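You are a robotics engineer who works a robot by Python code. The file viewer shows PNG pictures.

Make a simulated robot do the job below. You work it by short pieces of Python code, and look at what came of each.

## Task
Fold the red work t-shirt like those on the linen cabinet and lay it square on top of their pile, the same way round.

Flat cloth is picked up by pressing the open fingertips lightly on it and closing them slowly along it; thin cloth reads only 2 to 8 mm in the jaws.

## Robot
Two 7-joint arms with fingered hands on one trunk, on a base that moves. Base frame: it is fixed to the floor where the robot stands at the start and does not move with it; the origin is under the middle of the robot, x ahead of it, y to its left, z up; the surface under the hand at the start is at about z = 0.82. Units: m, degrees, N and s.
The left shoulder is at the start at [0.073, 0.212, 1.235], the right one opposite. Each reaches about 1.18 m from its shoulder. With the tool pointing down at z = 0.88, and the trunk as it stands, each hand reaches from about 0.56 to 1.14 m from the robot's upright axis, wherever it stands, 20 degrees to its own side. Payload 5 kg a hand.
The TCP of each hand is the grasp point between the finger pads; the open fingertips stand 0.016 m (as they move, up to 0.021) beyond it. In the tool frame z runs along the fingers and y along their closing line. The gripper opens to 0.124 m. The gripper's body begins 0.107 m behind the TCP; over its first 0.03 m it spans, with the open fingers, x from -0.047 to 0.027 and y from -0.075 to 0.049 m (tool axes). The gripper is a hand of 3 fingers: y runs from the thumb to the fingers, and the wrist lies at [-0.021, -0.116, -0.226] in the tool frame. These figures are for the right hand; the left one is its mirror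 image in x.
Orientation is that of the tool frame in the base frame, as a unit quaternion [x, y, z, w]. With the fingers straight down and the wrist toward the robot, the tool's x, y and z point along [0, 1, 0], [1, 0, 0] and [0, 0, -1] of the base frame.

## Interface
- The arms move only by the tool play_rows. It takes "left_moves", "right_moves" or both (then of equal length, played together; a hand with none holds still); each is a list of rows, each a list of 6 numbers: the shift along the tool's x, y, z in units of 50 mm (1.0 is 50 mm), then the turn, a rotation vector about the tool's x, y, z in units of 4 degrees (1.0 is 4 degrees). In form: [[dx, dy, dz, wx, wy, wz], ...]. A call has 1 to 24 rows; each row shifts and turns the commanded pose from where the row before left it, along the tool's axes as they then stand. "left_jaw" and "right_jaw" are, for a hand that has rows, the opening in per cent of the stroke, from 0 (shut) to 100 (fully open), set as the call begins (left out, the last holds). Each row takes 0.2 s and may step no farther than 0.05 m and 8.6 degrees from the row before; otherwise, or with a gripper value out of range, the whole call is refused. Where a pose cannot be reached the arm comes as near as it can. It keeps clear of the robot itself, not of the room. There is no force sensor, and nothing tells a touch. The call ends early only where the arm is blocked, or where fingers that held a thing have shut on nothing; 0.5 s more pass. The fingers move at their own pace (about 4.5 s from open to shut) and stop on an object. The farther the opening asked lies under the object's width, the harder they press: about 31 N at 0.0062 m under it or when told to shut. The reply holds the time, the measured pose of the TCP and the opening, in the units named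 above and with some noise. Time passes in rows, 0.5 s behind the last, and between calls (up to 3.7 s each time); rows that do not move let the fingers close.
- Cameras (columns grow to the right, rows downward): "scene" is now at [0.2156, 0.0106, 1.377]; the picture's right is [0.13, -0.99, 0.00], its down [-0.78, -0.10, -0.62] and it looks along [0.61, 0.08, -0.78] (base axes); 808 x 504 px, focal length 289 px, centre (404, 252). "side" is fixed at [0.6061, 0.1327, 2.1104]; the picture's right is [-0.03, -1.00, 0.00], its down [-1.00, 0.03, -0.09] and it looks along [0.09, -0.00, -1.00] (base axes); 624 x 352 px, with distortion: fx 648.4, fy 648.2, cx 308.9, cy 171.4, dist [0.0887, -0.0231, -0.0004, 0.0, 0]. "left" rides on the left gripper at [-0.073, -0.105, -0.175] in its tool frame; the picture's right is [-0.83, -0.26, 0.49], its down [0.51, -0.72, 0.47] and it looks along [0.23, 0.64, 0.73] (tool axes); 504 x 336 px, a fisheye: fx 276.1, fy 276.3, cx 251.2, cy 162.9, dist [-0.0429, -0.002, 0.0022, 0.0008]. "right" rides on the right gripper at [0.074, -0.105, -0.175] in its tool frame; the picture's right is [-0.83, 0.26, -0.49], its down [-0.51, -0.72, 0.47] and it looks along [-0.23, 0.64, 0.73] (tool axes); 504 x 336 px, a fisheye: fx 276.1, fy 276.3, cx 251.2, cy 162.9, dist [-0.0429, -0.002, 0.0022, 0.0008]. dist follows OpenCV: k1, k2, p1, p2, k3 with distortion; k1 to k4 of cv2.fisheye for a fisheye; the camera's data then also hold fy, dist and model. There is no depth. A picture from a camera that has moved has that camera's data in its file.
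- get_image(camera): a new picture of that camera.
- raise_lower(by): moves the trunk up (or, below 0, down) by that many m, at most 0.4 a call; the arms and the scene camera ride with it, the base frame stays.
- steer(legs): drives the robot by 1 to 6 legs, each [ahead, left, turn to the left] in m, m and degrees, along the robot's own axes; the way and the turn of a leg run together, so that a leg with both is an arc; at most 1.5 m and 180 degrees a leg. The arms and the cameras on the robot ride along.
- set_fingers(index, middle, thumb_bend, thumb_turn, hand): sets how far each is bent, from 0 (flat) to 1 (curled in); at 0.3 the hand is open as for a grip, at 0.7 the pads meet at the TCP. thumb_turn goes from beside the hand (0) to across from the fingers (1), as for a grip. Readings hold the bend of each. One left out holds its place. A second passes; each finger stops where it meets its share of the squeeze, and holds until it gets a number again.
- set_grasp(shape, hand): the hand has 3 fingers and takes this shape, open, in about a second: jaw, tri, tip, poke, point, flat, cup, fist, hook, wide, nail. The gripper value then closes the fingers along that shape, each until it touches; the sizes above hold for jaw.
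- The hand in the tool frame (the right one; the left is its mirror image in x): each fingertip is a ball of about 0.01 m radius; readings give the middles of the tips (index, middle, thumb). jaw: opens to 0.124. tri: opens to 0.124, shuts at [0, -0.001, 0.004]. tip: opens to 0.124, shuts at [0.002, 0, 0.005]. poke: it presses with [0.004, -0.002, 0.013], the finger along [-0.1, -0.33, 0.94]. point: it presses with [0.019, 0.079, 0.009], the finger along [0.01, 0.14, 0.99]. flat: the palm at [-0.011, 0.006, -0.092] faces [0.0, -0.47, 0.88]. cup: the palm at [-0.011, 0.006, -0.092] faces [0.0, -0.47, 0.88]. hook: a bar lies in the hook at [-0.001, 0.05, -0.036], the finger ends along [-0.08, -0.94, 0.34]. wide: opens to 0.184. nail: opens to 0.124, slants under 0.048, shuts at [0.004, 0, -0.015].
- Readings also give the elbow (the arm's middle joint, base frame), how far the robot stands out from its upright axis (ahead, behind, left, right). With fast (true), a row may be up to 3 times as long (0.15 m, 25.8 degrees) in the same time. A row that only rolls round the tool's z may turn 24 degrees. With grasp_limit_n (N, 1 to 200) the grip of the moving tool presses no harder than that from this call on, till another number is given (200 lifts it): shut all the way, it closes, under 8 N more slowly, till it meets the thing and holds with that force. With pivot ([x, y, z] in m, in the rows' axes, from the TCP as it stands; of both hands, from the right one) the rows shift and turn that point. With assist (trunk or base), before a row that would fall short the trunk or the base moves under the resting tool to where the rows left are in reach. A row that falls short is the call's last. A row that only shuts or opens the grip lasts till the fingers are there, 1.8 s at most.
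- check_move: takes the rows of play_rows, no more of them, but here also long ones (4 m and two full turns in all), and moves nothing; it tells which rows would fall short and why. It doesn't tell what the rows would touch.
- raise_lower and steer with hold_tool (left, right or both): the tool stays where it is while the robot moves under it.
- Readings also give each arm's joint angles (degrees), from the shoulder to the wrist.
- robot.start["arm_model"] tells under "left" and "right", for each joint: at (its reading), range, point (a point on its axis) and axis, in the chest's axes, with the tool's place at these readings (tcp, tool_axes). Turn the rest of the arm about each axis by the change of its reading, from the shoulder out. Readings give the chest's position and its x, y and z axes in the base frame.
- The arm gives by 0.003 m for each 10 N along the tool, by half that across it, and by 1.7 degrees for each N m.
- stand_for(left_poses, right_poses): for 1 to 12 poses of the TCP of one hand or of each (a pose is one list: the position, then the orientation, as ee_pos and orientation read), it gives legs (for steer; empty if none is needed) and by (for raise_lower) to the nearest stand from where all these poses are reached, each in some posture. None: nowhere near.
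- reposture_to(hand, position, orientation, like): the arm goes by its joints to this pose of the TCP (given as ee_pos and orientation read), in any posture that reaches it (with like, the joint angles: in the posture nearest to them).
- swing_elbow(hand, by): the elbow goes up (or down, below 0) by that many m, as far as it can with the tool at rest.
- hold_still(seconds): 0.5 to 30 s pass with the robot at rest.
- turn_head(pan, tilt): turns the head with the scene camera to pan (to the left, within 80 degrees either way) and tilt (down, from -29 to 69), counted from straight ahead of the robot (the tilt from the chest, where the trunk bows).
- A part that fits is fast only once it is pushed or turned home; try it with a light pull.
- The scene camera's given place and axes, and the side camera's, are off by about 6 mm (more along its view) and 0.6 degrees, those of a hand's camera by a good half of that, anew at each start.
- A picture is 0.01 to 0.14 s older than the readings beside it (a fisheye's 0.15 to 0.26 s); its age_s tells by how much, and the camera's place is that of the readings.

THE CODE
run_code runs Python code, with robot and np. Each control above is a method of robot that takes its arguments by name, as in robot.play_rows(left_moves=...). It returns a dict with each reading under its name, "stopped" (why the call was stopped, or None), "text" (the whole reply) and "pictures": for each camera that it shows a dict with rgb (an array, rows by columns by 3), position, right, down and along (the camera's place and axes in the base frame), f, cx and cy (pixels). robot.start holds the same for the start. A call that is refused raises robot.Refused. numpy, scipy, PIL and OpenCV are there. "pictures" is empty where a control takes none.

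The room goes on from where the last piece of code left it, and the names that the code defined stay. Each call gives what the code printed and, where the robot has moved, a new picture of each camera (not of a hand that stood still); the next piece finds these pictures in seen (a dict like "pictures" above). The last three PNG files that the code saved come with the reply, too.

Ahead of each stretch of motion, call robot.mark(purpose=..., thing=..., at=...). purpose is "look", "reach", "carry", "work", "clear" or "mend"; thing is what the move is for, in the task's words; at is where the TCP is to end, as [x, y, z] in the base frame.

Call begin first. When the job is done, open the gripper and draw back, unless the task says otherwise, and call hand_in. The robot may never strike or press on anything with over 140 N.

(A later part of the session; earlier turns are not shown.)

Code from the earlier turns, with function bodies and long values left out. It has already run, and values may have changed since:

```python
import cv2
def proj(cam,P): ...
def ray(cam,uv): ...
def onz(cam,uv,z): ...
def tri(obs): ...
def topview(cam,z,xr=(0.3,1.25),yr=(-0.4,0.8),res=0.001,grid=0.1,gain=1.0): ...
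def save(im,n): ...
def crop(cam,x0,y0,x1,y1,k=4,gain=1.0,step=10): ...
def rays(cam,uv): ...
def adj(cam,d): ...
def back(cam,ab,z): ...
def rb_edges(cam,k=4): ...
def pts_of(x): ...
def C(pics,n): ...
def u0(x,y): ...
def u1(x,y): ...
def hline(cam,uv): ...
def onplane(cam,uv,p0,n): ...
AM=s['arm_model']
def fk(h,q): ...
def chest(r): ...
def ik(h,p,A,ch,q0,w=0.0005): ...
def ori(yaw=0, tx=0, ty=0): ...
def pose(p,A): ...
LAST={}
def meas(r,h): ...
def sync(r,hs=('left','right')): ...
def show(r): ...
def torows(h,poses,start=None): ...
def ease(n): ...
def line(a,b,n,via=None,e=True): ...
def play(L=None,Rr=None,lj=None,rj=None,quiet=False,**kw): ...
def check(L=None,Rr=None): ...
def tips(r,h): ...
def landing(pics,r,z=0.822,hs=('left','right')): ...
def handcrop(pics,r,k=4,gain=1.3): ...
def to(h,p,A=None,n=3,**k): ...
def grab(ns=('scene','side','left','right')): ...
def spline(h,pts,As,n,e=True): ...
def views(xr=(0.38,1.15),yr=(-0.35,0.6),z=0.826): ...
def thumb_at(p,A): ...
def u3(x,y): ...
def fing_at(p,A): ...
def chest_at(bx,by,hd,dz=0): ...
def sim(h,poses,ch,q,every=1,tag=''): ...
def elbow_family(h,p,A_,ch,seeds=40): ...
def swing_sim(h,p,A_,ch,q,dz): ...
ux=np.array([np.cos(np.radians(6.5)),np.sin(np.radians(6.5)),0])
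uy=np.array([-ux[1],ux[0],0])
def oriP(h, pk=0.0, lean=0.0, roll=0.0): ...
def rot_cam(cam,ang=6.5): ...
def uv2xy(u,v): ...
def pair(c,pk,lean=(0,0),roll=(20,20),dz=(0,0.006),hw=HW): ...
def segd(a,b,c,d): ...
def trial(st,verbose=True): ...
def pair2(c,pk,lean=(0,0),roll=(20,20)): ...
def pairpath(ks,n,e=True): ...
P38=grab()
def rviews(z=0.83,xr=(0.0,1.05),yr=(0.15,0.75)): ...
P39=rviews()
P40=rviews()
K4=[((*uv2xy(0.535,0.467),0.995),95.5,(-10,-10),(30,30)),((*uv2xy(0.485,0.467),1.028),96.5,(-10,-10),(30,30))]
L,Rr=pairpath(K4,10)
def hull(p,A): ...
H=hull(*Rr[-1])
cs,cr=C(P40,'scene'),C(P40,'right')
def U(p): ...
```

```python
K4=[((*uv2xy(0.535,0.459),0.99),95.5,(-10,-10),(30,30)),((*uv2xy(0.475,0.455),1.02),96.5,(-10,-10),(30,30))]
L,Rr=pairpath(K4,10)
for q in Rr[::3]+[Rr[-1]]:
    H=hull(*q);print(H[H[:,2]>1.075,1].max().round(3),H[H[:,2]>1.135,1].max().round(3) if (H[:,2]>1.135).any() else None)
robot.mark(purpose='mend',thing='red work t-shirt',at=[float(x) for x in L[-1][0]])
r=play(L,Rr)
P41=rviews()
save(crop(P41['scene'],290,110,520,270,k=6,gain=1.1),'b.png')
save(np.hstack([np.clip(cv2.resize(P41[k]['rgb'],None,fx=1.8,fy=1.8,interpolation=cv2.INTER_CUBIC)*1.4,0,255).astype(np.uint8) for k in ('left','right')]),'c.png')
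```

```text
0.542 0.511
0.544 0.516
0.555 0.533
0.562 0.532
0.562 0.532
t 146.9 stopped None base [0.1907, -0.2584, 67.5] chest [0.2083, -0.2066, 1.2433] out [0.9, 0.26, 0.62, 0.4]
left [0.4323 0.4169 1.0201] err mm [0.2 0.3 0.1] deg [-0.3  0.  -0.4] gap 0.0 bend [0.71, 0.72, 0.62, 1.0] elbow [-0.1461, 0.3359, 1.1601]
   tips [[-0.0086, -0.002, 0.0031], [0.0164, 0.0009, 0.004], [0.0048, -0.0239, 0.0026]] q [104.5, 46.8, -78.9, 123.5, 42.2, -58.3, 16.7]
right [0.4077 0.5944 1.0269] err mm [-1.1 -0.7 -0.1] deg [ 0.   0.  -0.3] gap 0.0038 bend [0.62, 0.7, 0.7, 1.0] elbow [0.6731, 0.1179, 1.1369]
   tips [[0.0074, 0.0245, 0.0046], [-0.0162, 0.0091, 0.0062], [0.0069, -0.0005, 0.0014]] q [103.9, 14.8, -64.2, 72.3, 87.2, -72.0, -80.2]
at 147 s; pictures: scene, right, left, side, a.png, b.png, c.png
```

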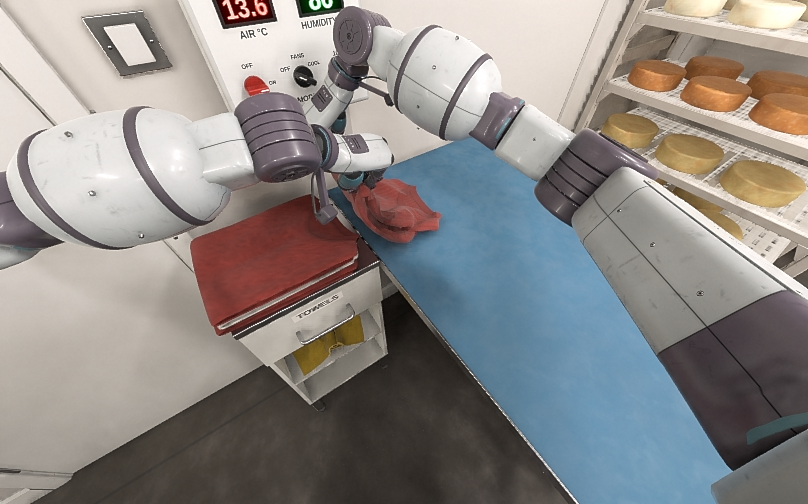

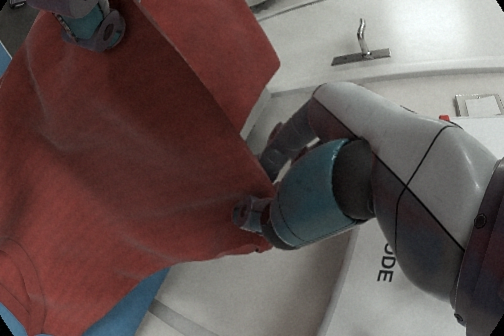

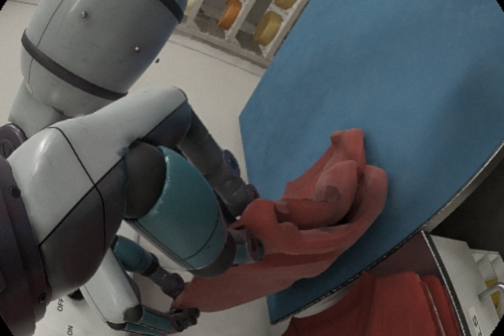

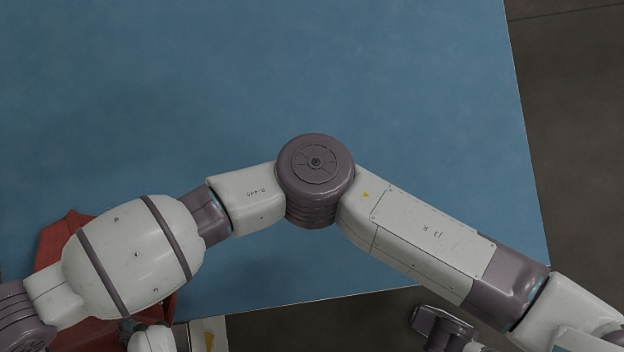

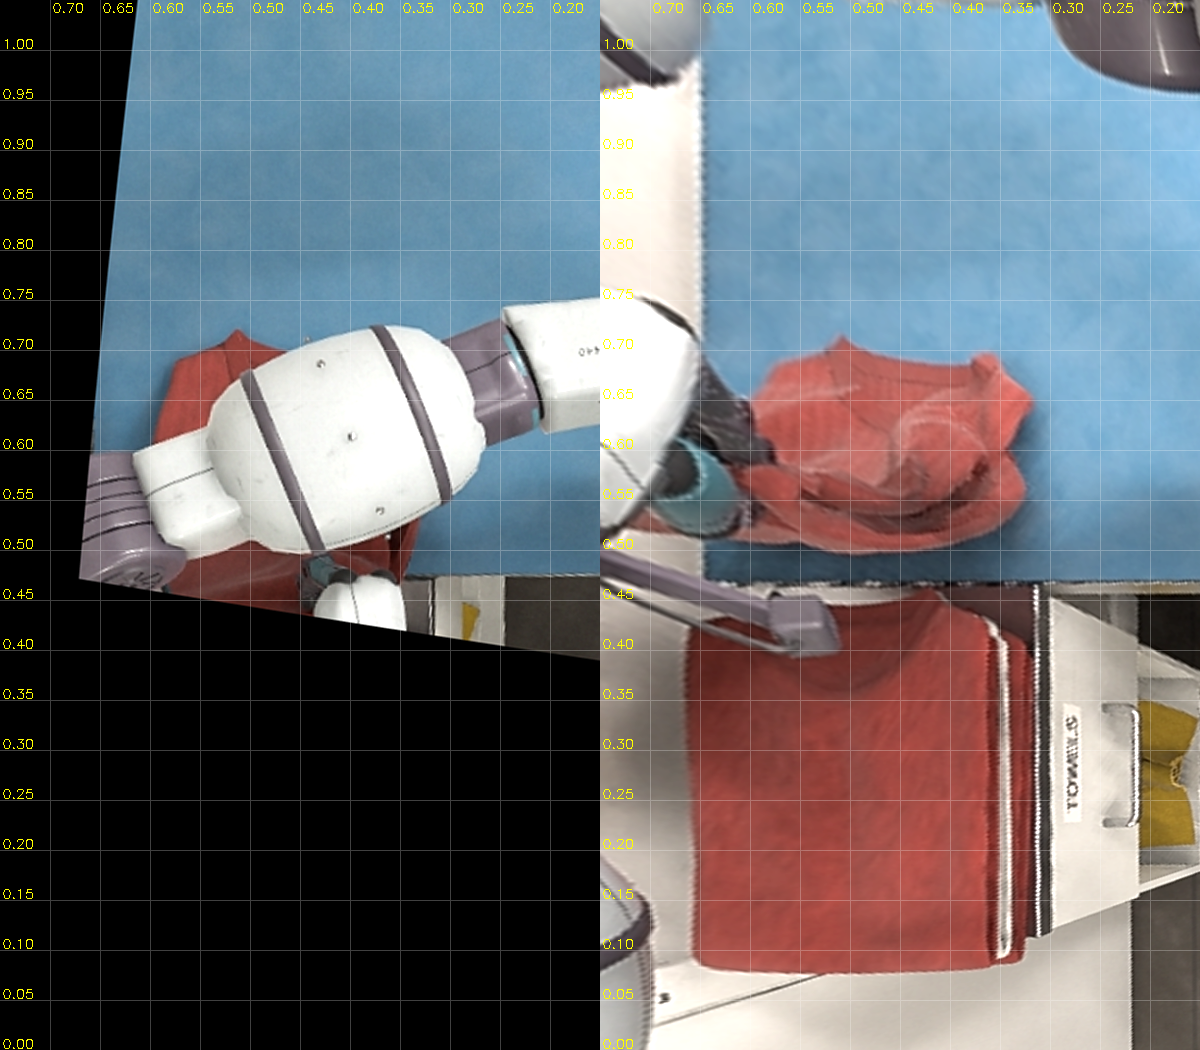

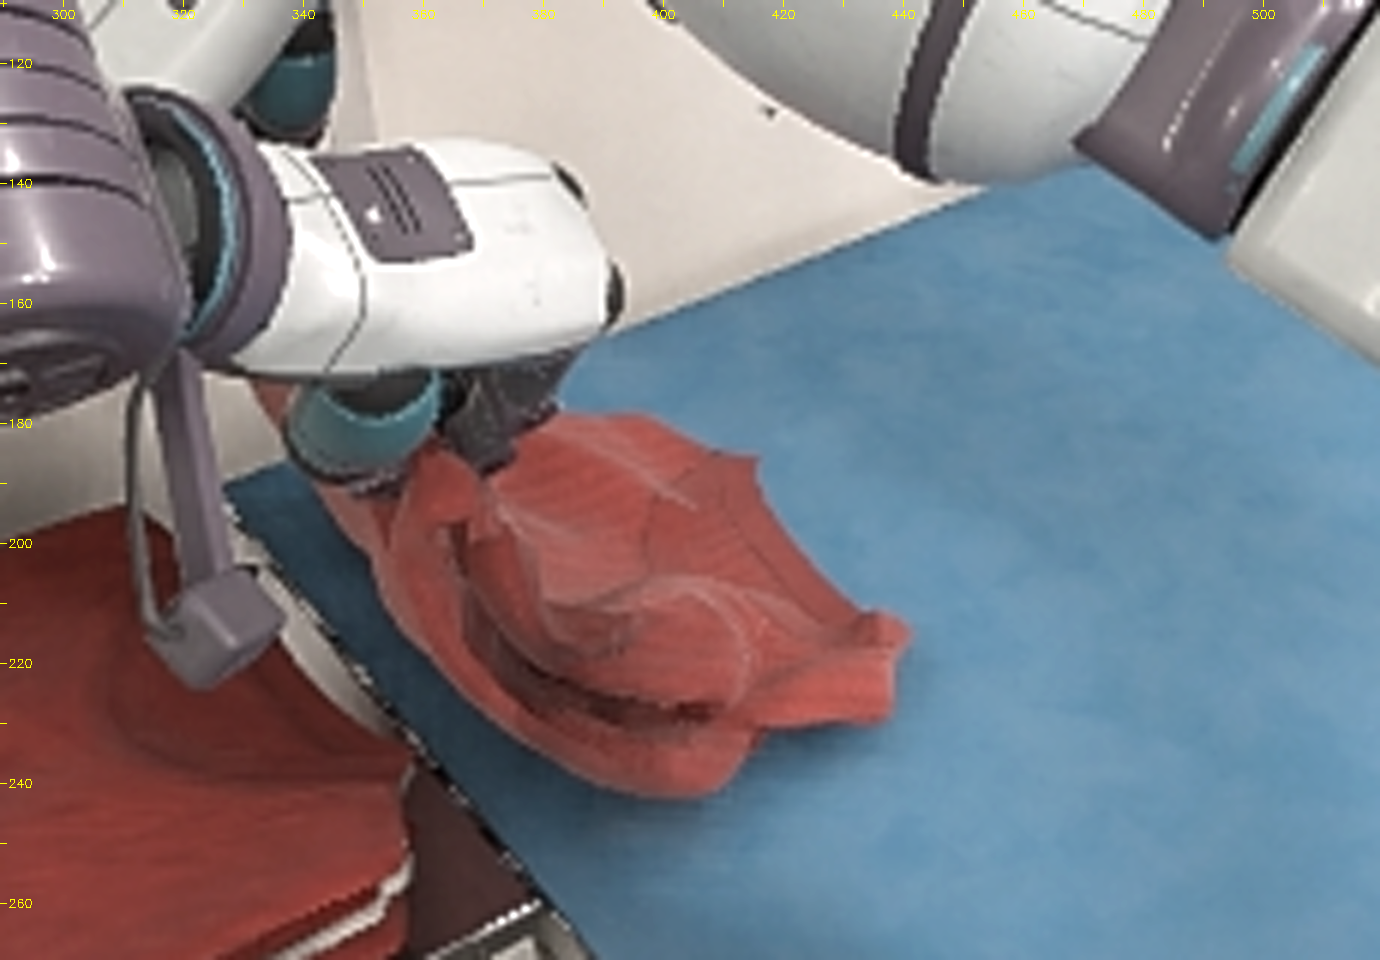

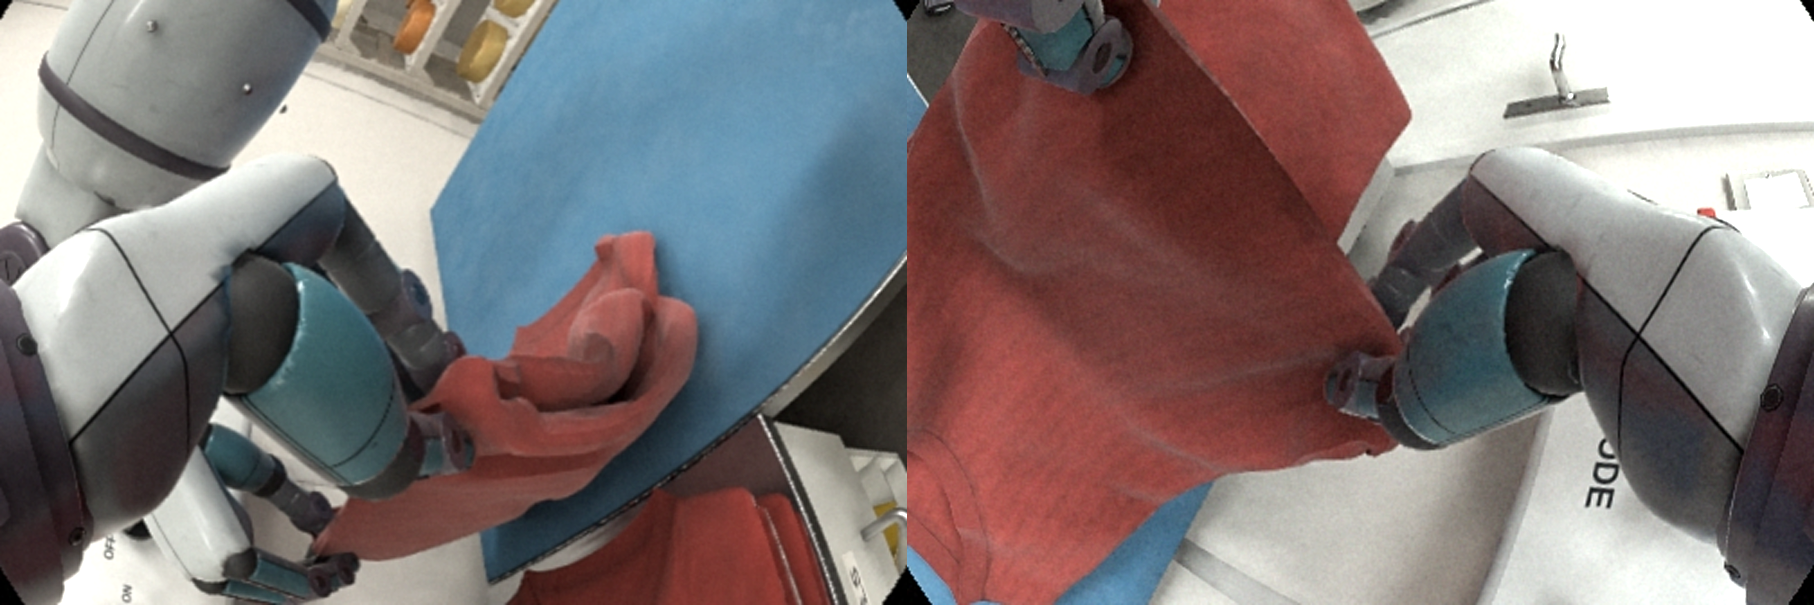

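```python
save(crop(P41['left'],220,110,410,320,k=6,gain=1.8),'a.png')
save(crop(P38['scene'],410,0,580,220,k=5,gain=1.1),'b.png')
save(np.hstack([np.clip(cv2.resize(P38[k]['rgb'],None,fx=1.8,fy=1.8,interpolation=cv2.INTER_CUBIC)*1.4,0,255).astype(np.uint8) for k in ('left','right')]),'c.png')
```

```text
at 147 s; pictures: a.png, b.png, c.png
```

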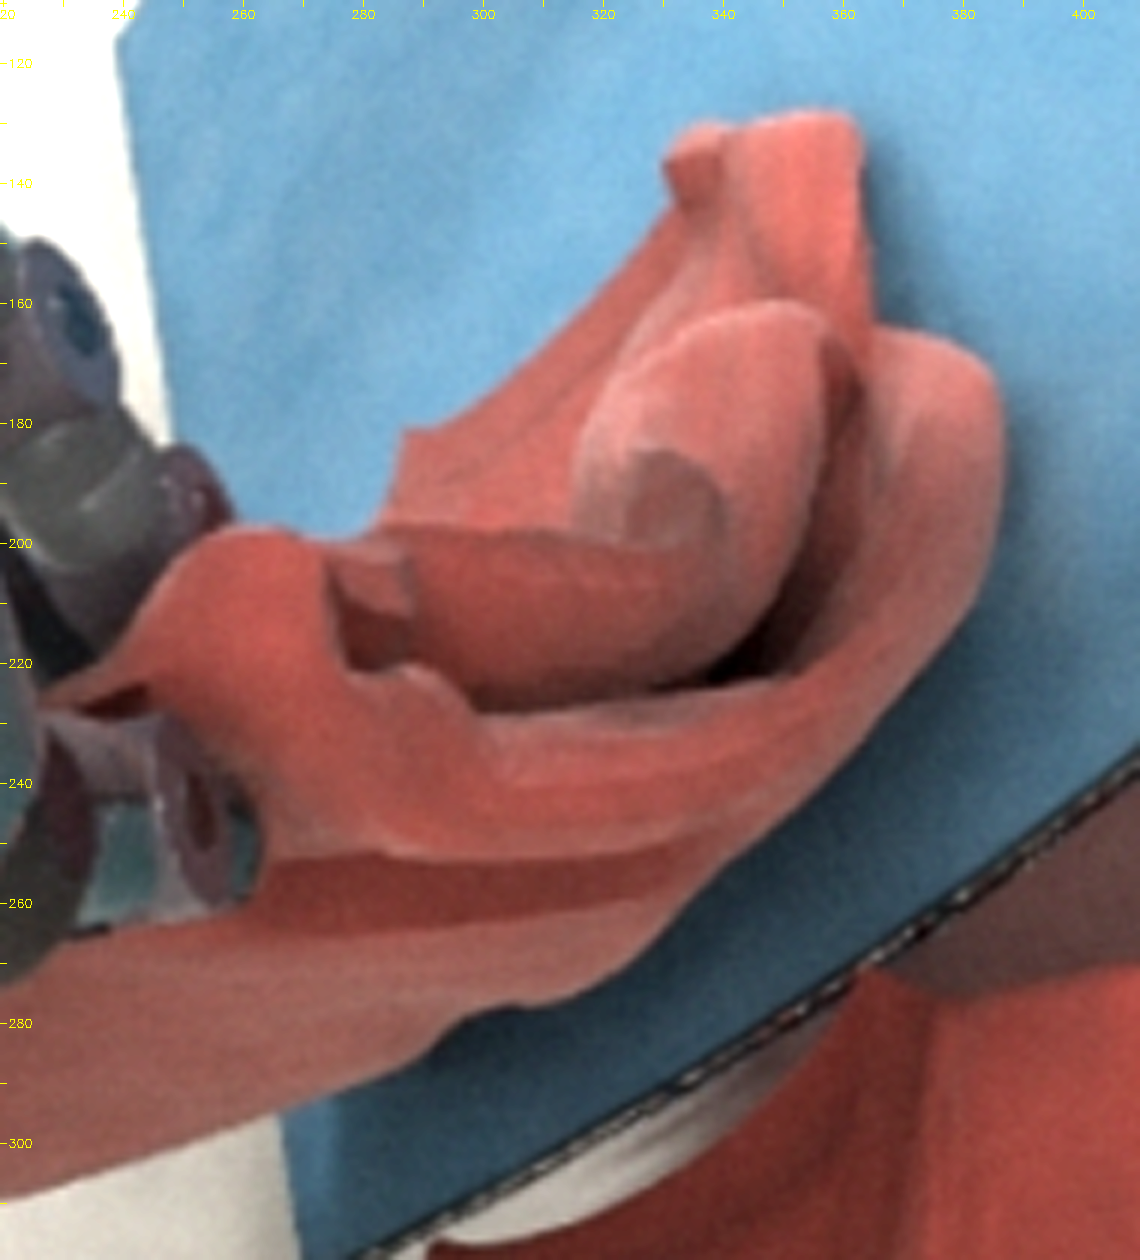

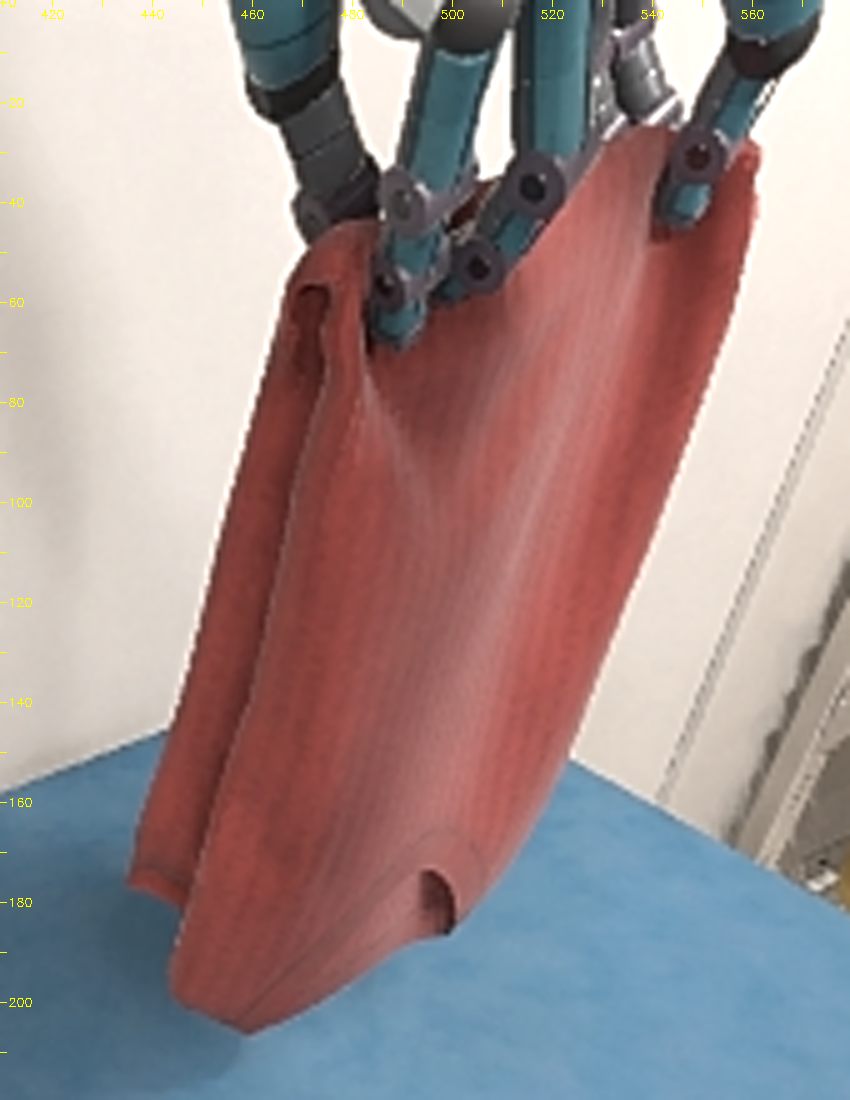

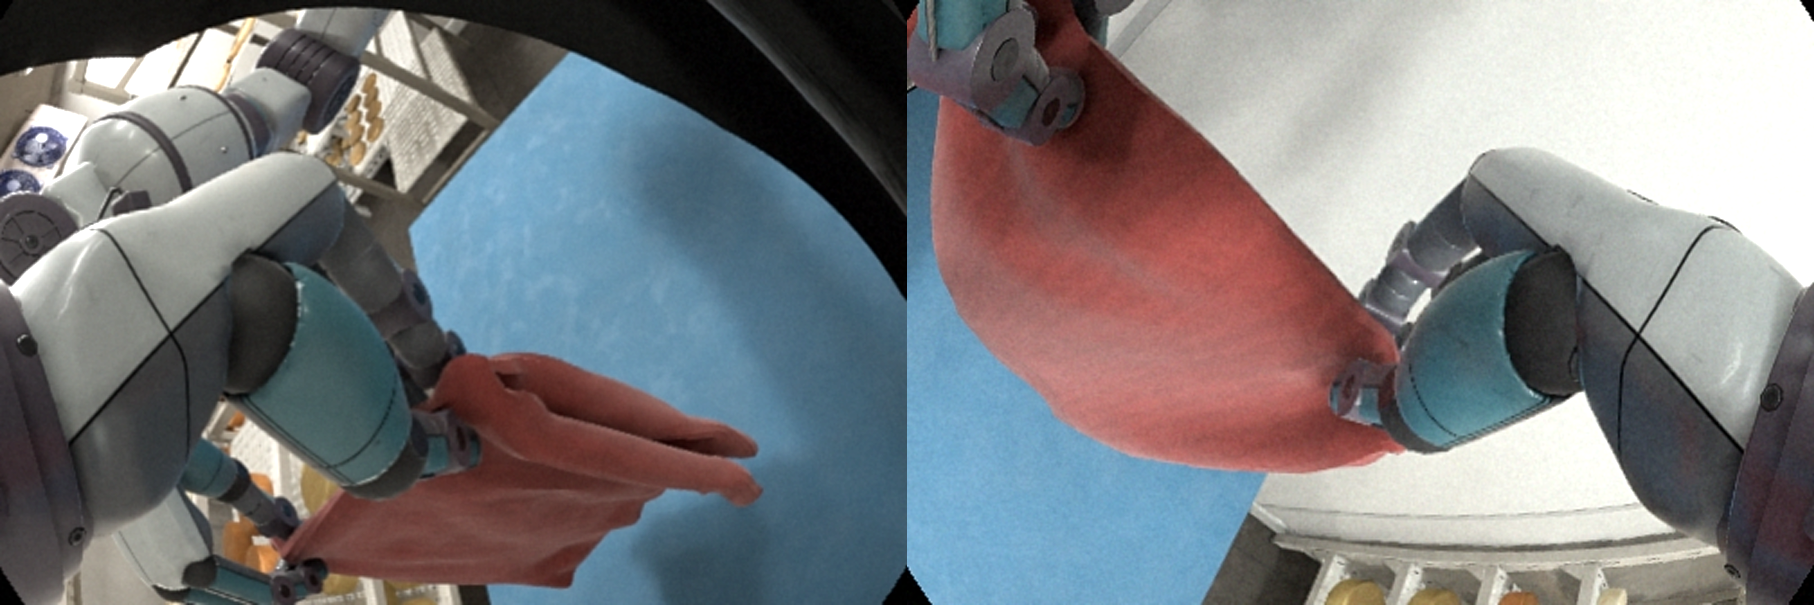

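```python
cs,cl=C(P38,'scene'),C(P38,'left')
for nm,a,b in [('hem corner',(436,177),(423,271)),('shoulder',(444.5,198),(420.5,250)),('crease end',(472,57),(279,206))]:
    p,e=tri([(cs,a),(cl,b)]);print('hang',nm,U(p),np.round(e,1))
cs,cl,cd=C(P41,'scene'),C(P41,'left'),C(P41,'side')
for nm,a,b in [('hem end',(410.5,240),(384,171)),('hem junction',(415,232),(365,163)),('shoulder',(437,229),(362,130)),('collar near',(436,211.5),(331,136)),('collar far',(415.5,186),(287,181)),('crease end',(365,196),(274,203)),('hump top',(408,208),(335,165))]:
    p,e=tri([(cs,a),(cl,b)]);print('now',nm,U(p),np.round(e,1))
save(crop(P41['side'],20,190,220,352,k=6,gain=2.0),'a.png')
save(crop(P41['scene'],340,170,450,250,k=12,gain=1.15),'b.png')
save(crop(P39['side'],20,110,220,330,k=5,gain=2.0),'c.png')
```

```text
hang hem corner [0.683 0.379 0.95 ] [0.1 0.2]
hang shoulder [0.688 0.343 0.904] [0.2 0.3]
hang crease end [0.677 0.309 1.232] [0.  0.1]
now hem end [0.567 0.327 0.827] [0.7 1.3]
now hem junction [0.593 0.341 0.834] [0.3 0.6]
now shoulder [0.654 0.323 0.824] [0.3 0.5]
now collar near [0.687 0.37  0.837] [0.1 0.1]
now collar far [0.72  0.517 0.821] [0.1 0. ]
now crease end [0.452 0.317 1.033] [0.4 1.2]
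now hump top [0.579 0.356 0.902] [3.6 7. ]
at 147 s; pictures: a.png, b.png, c.png
```

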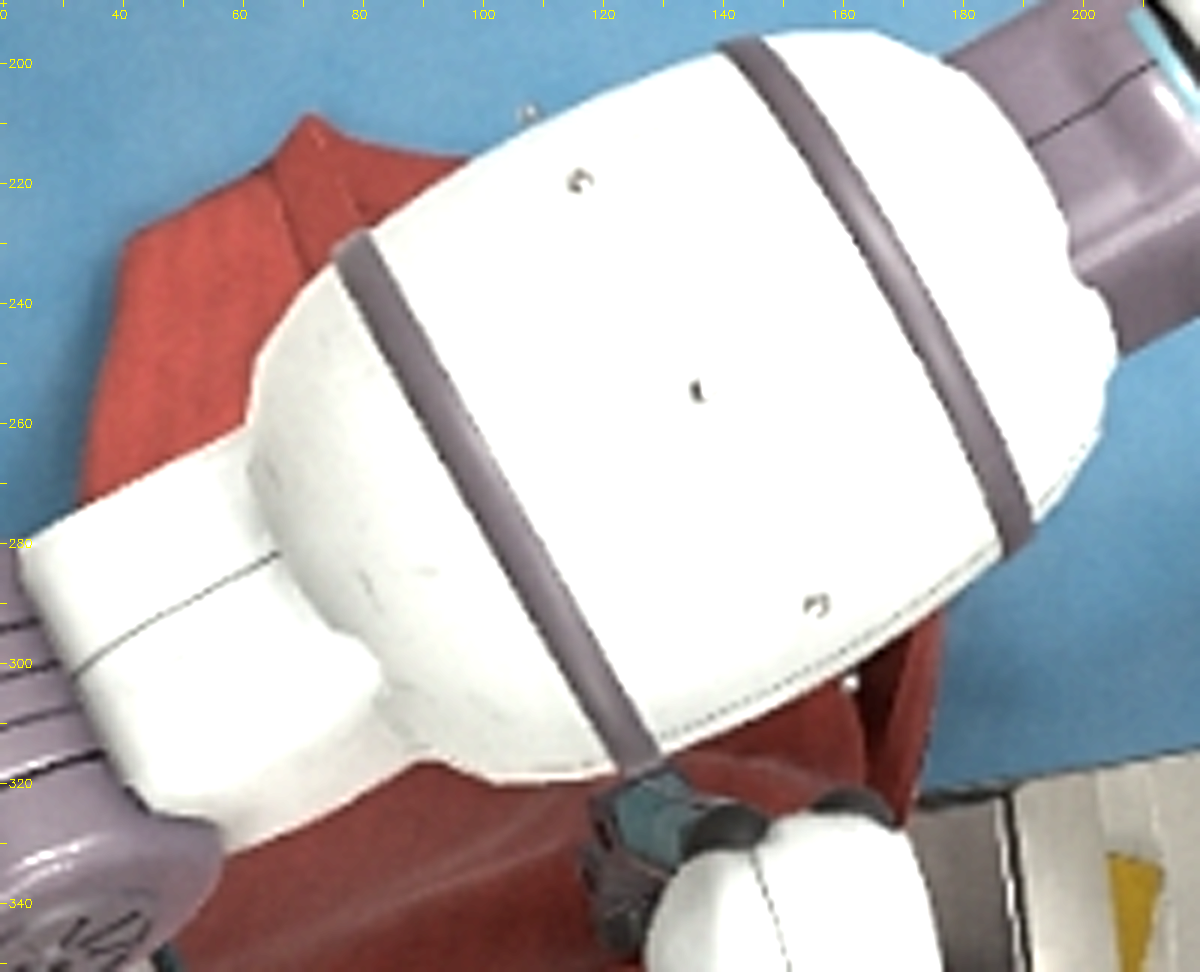

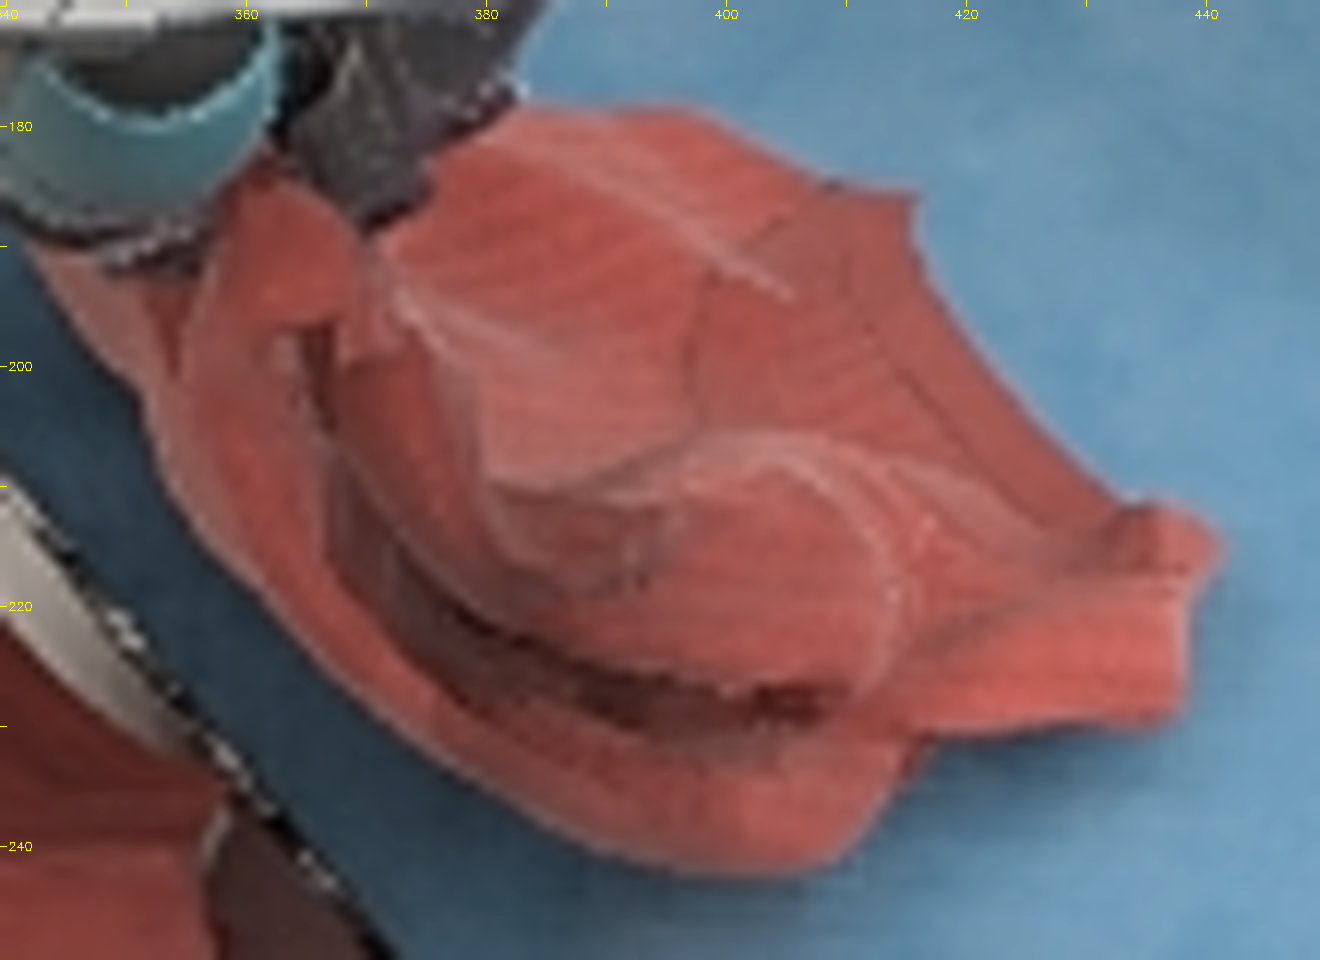

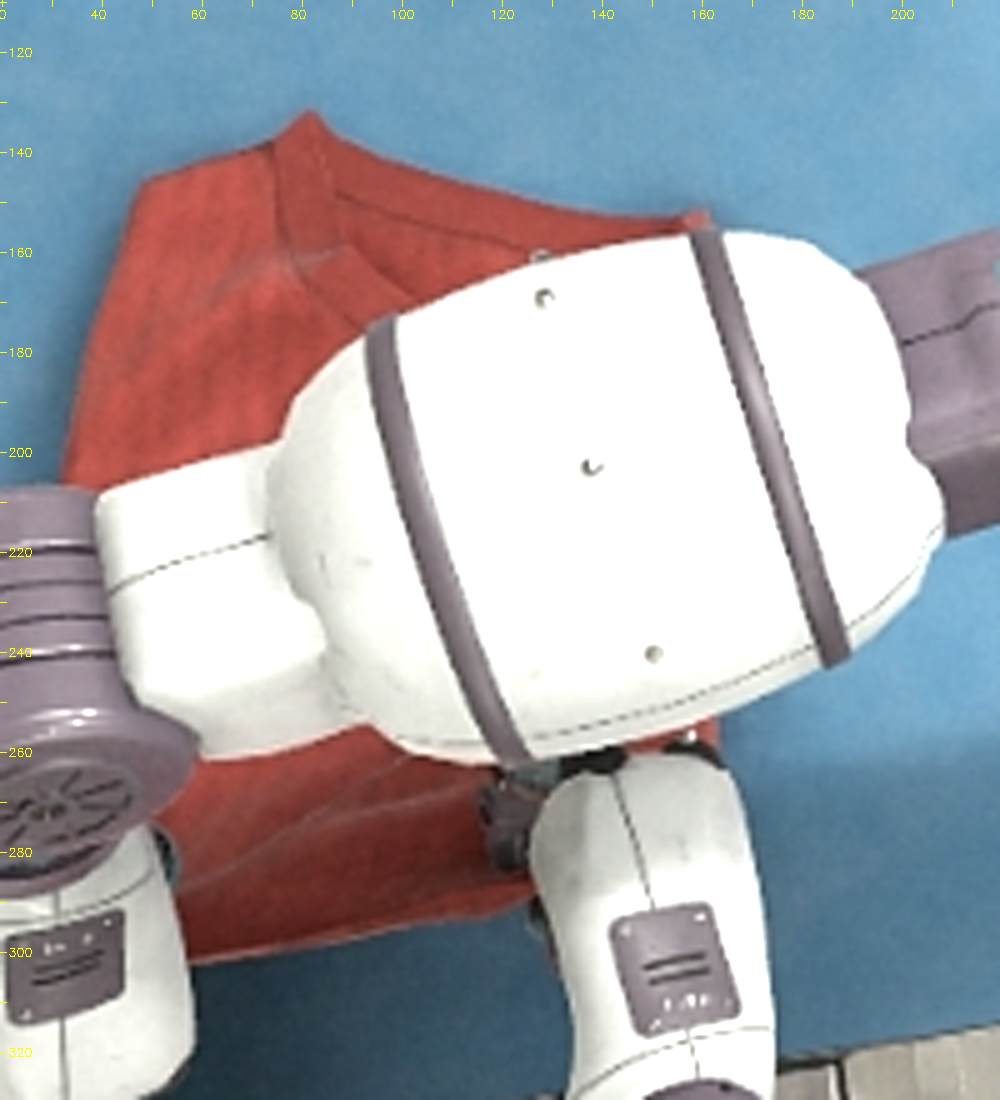

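```python
K5=[((*uv2xy(0.385,0.465),0.997),96.5,(-10,-10),(30,30)),((*uv2xy(0.285,0.474),0.965),96.5,(-10,-10),(30,30))]
L,Rr=pairpath(K5,13)
for q in Rr[::3]+[Rr[-1]]:
    H=hull(*q);print(U(q[0]),H[H[:,2]>1.075,1].max().round(3),H[H[:,2]>1.135,1].max().round(3) if (H[:,2]>1.135).any() else None)
q=sim('right',Rr,chest(LAST['r']),np.array([103.9,14.8,-64.2,72.3,87.2,-72.0,-80.2]),every=4)
q=sim('left',L,chest(LAST['r']),np.array([104.5,46.8,-78.9,123.5,42.2,-58.3,16.7]),every=4)
t=robot.check_move(left_moves=torows('left',L),right_moves=torows('right',Rr))['text'];print(t)
if 'every row is in reach' in t:
    robot.mark(purpose='carry',thing='red work t-shirt',at=[float(x) for x in L[-1][0]])
    r=play(L,Rr)
    P42=rviews(z=0.87,xr=(0,0.8))
    save(crop(P42['scene'],170,120,440,340,k=5,gain=1.15),'b.png')
    save(np.hstack([np.clip(cv2.resize(P42[k]['rgb'],None,fx=1.8,fy=1.8,interpolation=cv2.INTER_CUBIC)*1.4,0,255).astype(np.uint8) for k in ('left','right')]),'c.png')
```

```text
[0.465 0.546 1.025] 0.563 0.533
[0.427 0.55  1.016] 0.559 0.538
[0.374 0.556 1.001] 0.557 0.533
[0.32  0.561 0.984] 0.555 0.527
[0.284 0.564 0.972] 0.551 0.53
[0.284 0.564 0.972] 0.551 0.53
 r [0.362 0.595 1.016] [103.  12. -66.  73.  85. -70. -77.] 0.0 elb [0.65 0.13 1.13] wr [0.45 0.51 1.24]
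 r [0.29  0.594 0.995] [103.   7. -68.  73.  82. -68. -72.] 0.0 elb [0.62 0.15 1.12] wr [0.38 0.51 1.22]
 r [0.227 0.593 0.975] [102.   3. -70.  72.  79. -65. -69.] 0.0 elb [0.58 0.16 1.12] wr [0.32 0.51 1.2 ]
 r [0.218 0.592 0.972] [102.   2. -71.  72.  78. -65. -68.] 0.0002 elb [0.57 0.16 1.11] wr [0.31 0.51 1.2 ]
 l [0.386 0.417 1.009] [103.  53. -79. 127.  42. -56.  16.] 0.0 elb [-0.19  0.31  1.16] wr [0.25 0.31 1.19]
 l [0.313 0.416 0.988] [100.  63. -80. 131.  42. -50.  13.] 0.0001 elb [-0.27  0.27  1.17] wr [0.17 0.31 1.17]
 l [0.251 0.414 0.968] [ 98.  72. -81. 133.  42. -43.  10.] 0.0001 elb [-0.32  0.22  1.18] wr [0.11 0.3  1.15]
 l [0.241 0.414 0.965] [ 98.  73. -81. 134.  42. -42.   9.] 0.0 elb [-0.33  0.22  1.18] wr [0.1  0.3  1.15]
every row is in reach
left fingertips at the last pose, as now bent (base frame): [[0.242, 0.408, 0.958], [0.24, 0.43, 0.97], [0.218, 0.418, 0.961]]
right fingertips at the last pose, as now bent (base frame): [[0.195, 0.585, 0.96], [0.206, 0.608, 0.973], [0.218, 0.587, 0.966]]
t 150.6 stopped None base [0.1907, -0.2584, 67.5] chest [0.2088, -0.2065, 1.2431] out [0.82, 0.26, 0.74, 0.29]
left [0.242  0.4147 0.9657] err mm [0.8 0.7 0.7] deg [-0.4  0.1 -0.3] gap 0.0 bend [0.71, 0.72, 0.62, 1.0] elbow [-0.329, 0.216, 1.1819]
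   tips [[-0.0086, -0.002, 0.0031], [0.0164, 0.0009, 0.004], [0.0048, -0.0239, 0.0026]] q [98.3, 73.2, -81.4, 133.4, 43.5, -41.3, 8.8]
right [0.2172 0.5917 0.9719] err mm [-0.6 -0.8 -0.1] deg [-0.1 -0.   0.2] gap 0.0035 bend [0.62, 0.7, 0.7, 1.0] elbow [0.5742, 0.164, 1.1157]
   tips [[0.0074, 0.0245, 0.0046], [-0.0162, 0.0091, 0.0062], [0.0069, -0.0005, 0.0014]] q [102.0, 1.9, -70.9, 71.9, 78.5, -65.0, -68.0]
at 151 s; pictures: scene, right, left, side, a.png, b.png, c.png
```

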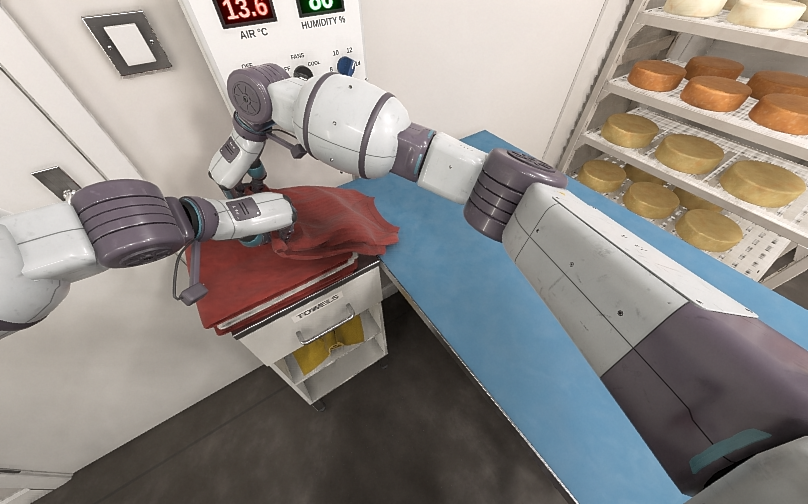

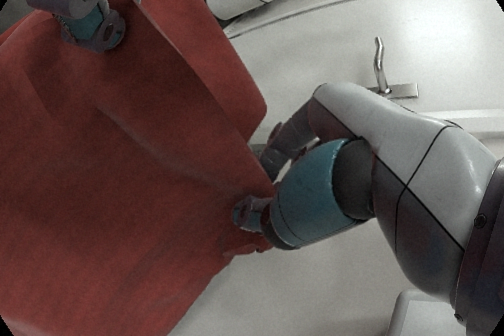

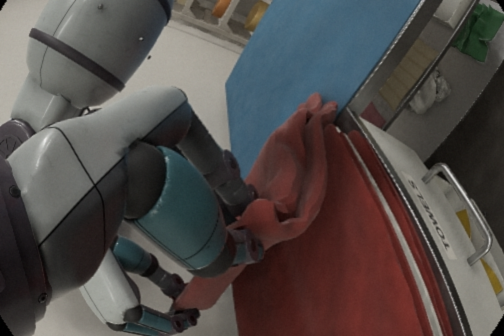

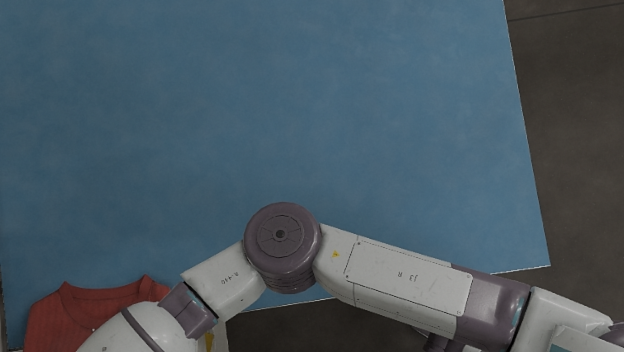

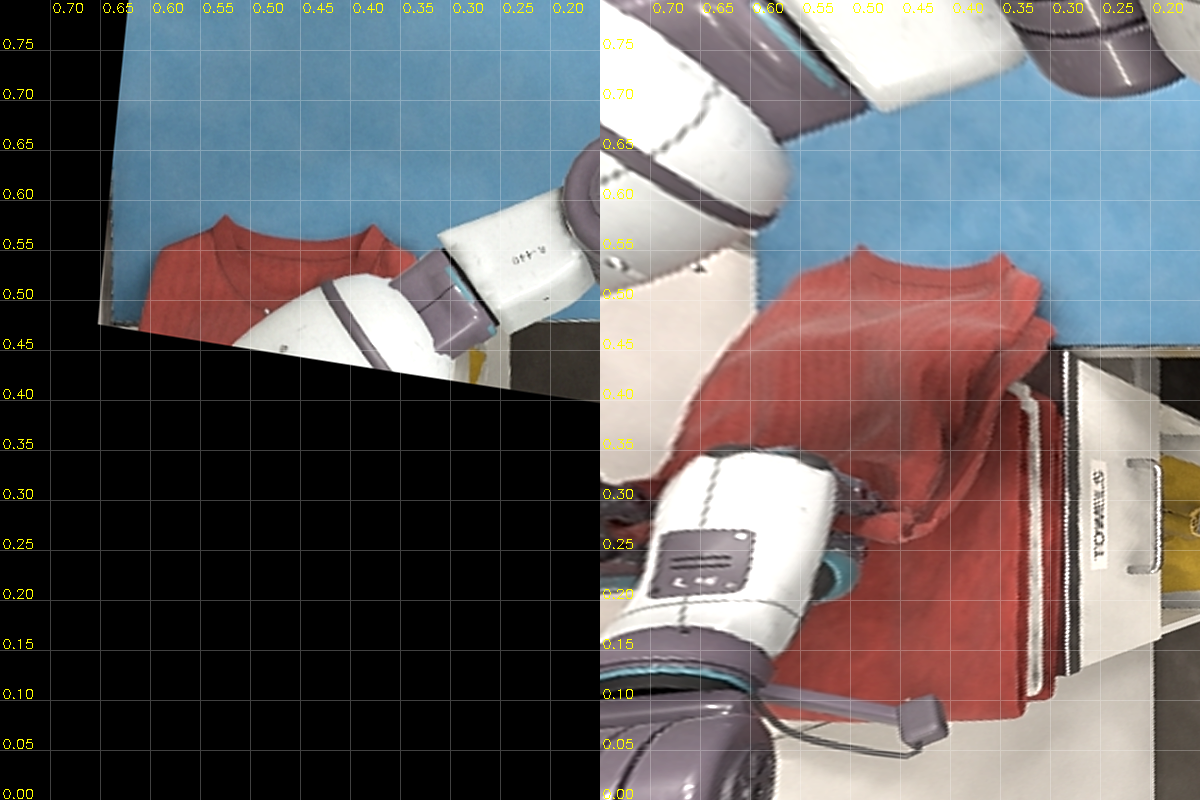

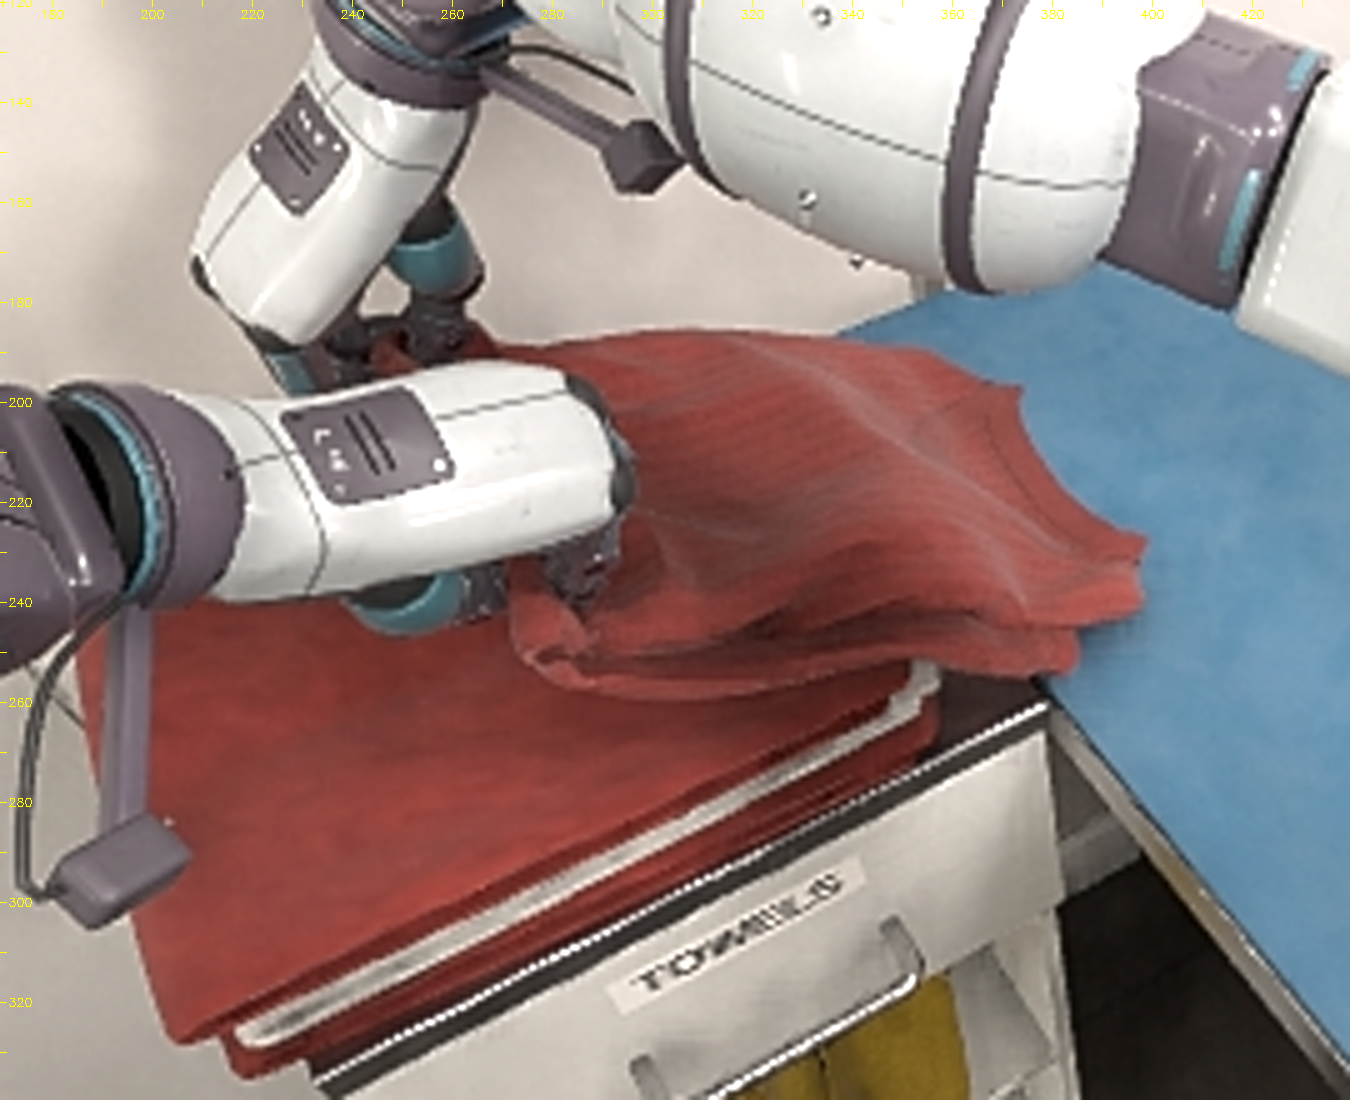

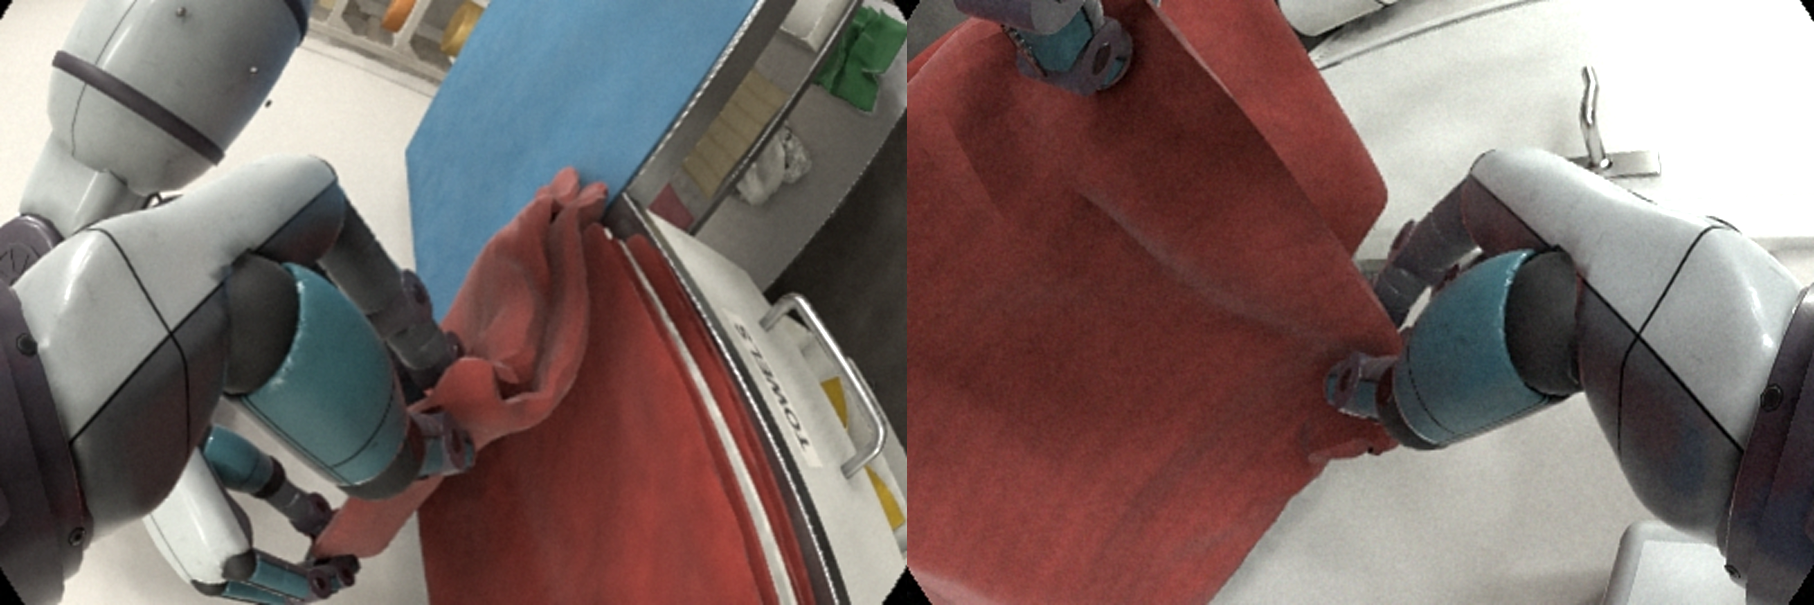

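```python
cs,cl,cr,cd=[C(P42,k) for k in ('scene','left','right','side')]
for nm,o in [('crease near',[(cs,(280,252)),(cl,(275,212))]),('crease far',[(cs,(264,184)),(cr,(266,250))]),('collar far',[(cs,(373.5,197)),(cd,(65,281))]),('collar near',[(cs,(398,227)),(cd,(147,274))]),('shoulder near',[(cs,(397.5,241)),(cl,(318,95))]),('hem near',[(cs,(384,252)),(cl,(335,103))]),('shoulder far',[(cs,(355,189.5)),(cd,(31,306))])]:
    p,e=tri(o);print(nm,U(p),np.round(e,1))
print('floor corner',U(onz(cs,(72,471),0.0)))
print(AM['left']['range'],AM['right']['range'])
ch=chest(LAST['r'])
for ln in (-10,-20,-30):
    K6=[((*uv2xy(0.20,0.476),0.938),96.5,((ln-10)/2,)*2,(30,30)),((*uv2xy(0.105,0.476),0.905),96.5,(ln,ln),(30,30))]
    L,Rr=pairpath(K6,12)
    print(ln)
    sim('left',L,ch,np.array([98.3,73.2,-81.4,133.4,43.5,-41.3,8.8]),every=12);sim('right',Rr,ch,np.array([102.0,1.9,-70.9,71.9,78.5,-65.0,-68.0]),every=12)
save(crop(P42['right'],180,150,340,300,k=6,gain=2.0),'a.png')
save(cv2.resize(P42['scene']['rgb'],None,fx=2,fy=2,interpolation=cv2.INTER_CUBIC),'b.png')
```

```text
crease near [0.268 0.347 0.965] [2.3 6.6]
crease far [0.306 0.572 0.979] [ 4.4 12.9]
collar far [0.582 0.543 0.821] [0.5 0.9]
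collar near [0.571 0.386 0.826] [1.  1.5]
shoulder near [0.542 0.35  0.822] [0.6 0.9]
hem near [0.491 0.334 0.823] [0.2 0.3]
shoulder far [0.548 0.607 0.825] [0.7 1.2]
floor corner [-0.76  0.69 -0.  ]
[[-66.0, 170.0], [-23.0, 147.0], [-147.0, 147.0], [2.0, 144.0], [-164.0, 164.0], [-115.0, 115.0], [-172.0, 172.0]] [[-66.0, 170.0], [-23.0, 147.0], [-147.0, 147.0], [2.0, 144.0], [-164.0, 164.0], [-115.0, 115.0], [-172.0, 172.0]]
-10
 l [0.062 0.396 0.905] [ 91.  96. -87. 134.  51. -18. -10.] 0.0002 elb [-0.43  0.06  1.24] wr [-0.08  0.28  1.09]
 r [0.039 0.574 0.912] [ 99. -13. -77.  64.  70. -59. -59.] 0.0 elb [0.45 0.19 1.1 ] wr [0.13 0.49 1.13]
-20
 l [0.062 0.396 0.905] [ 90.  98. -92. 131.  32.  -3.  11.] 0.0002 elb [-0.43  0.05  1.25] wr [-0.11  0.28  1.06]
 r [0.039 0.574 0.912] [103. -17. -81.  61.  67. -64. -57.] 0.0 elb [0.42 0.19 1.12] wr [0.09 0.48 1.15]
-30
 l [0.062 0.396 0.905] [ 139.  104. -139.  129.  -18.    5.   57.] 0.0002 elb [-0.44  0.    1.17] wr [-0.13  0.28  1.03]
 r [0.039 0.574 0.912] [105. -21. -85.  58.  64. -68. -56.] 0.0001 elb [0.39 0.2  1.14] wr [0.05 0.48 1.15]
at 151 s; pictures: a.png, b.png
```

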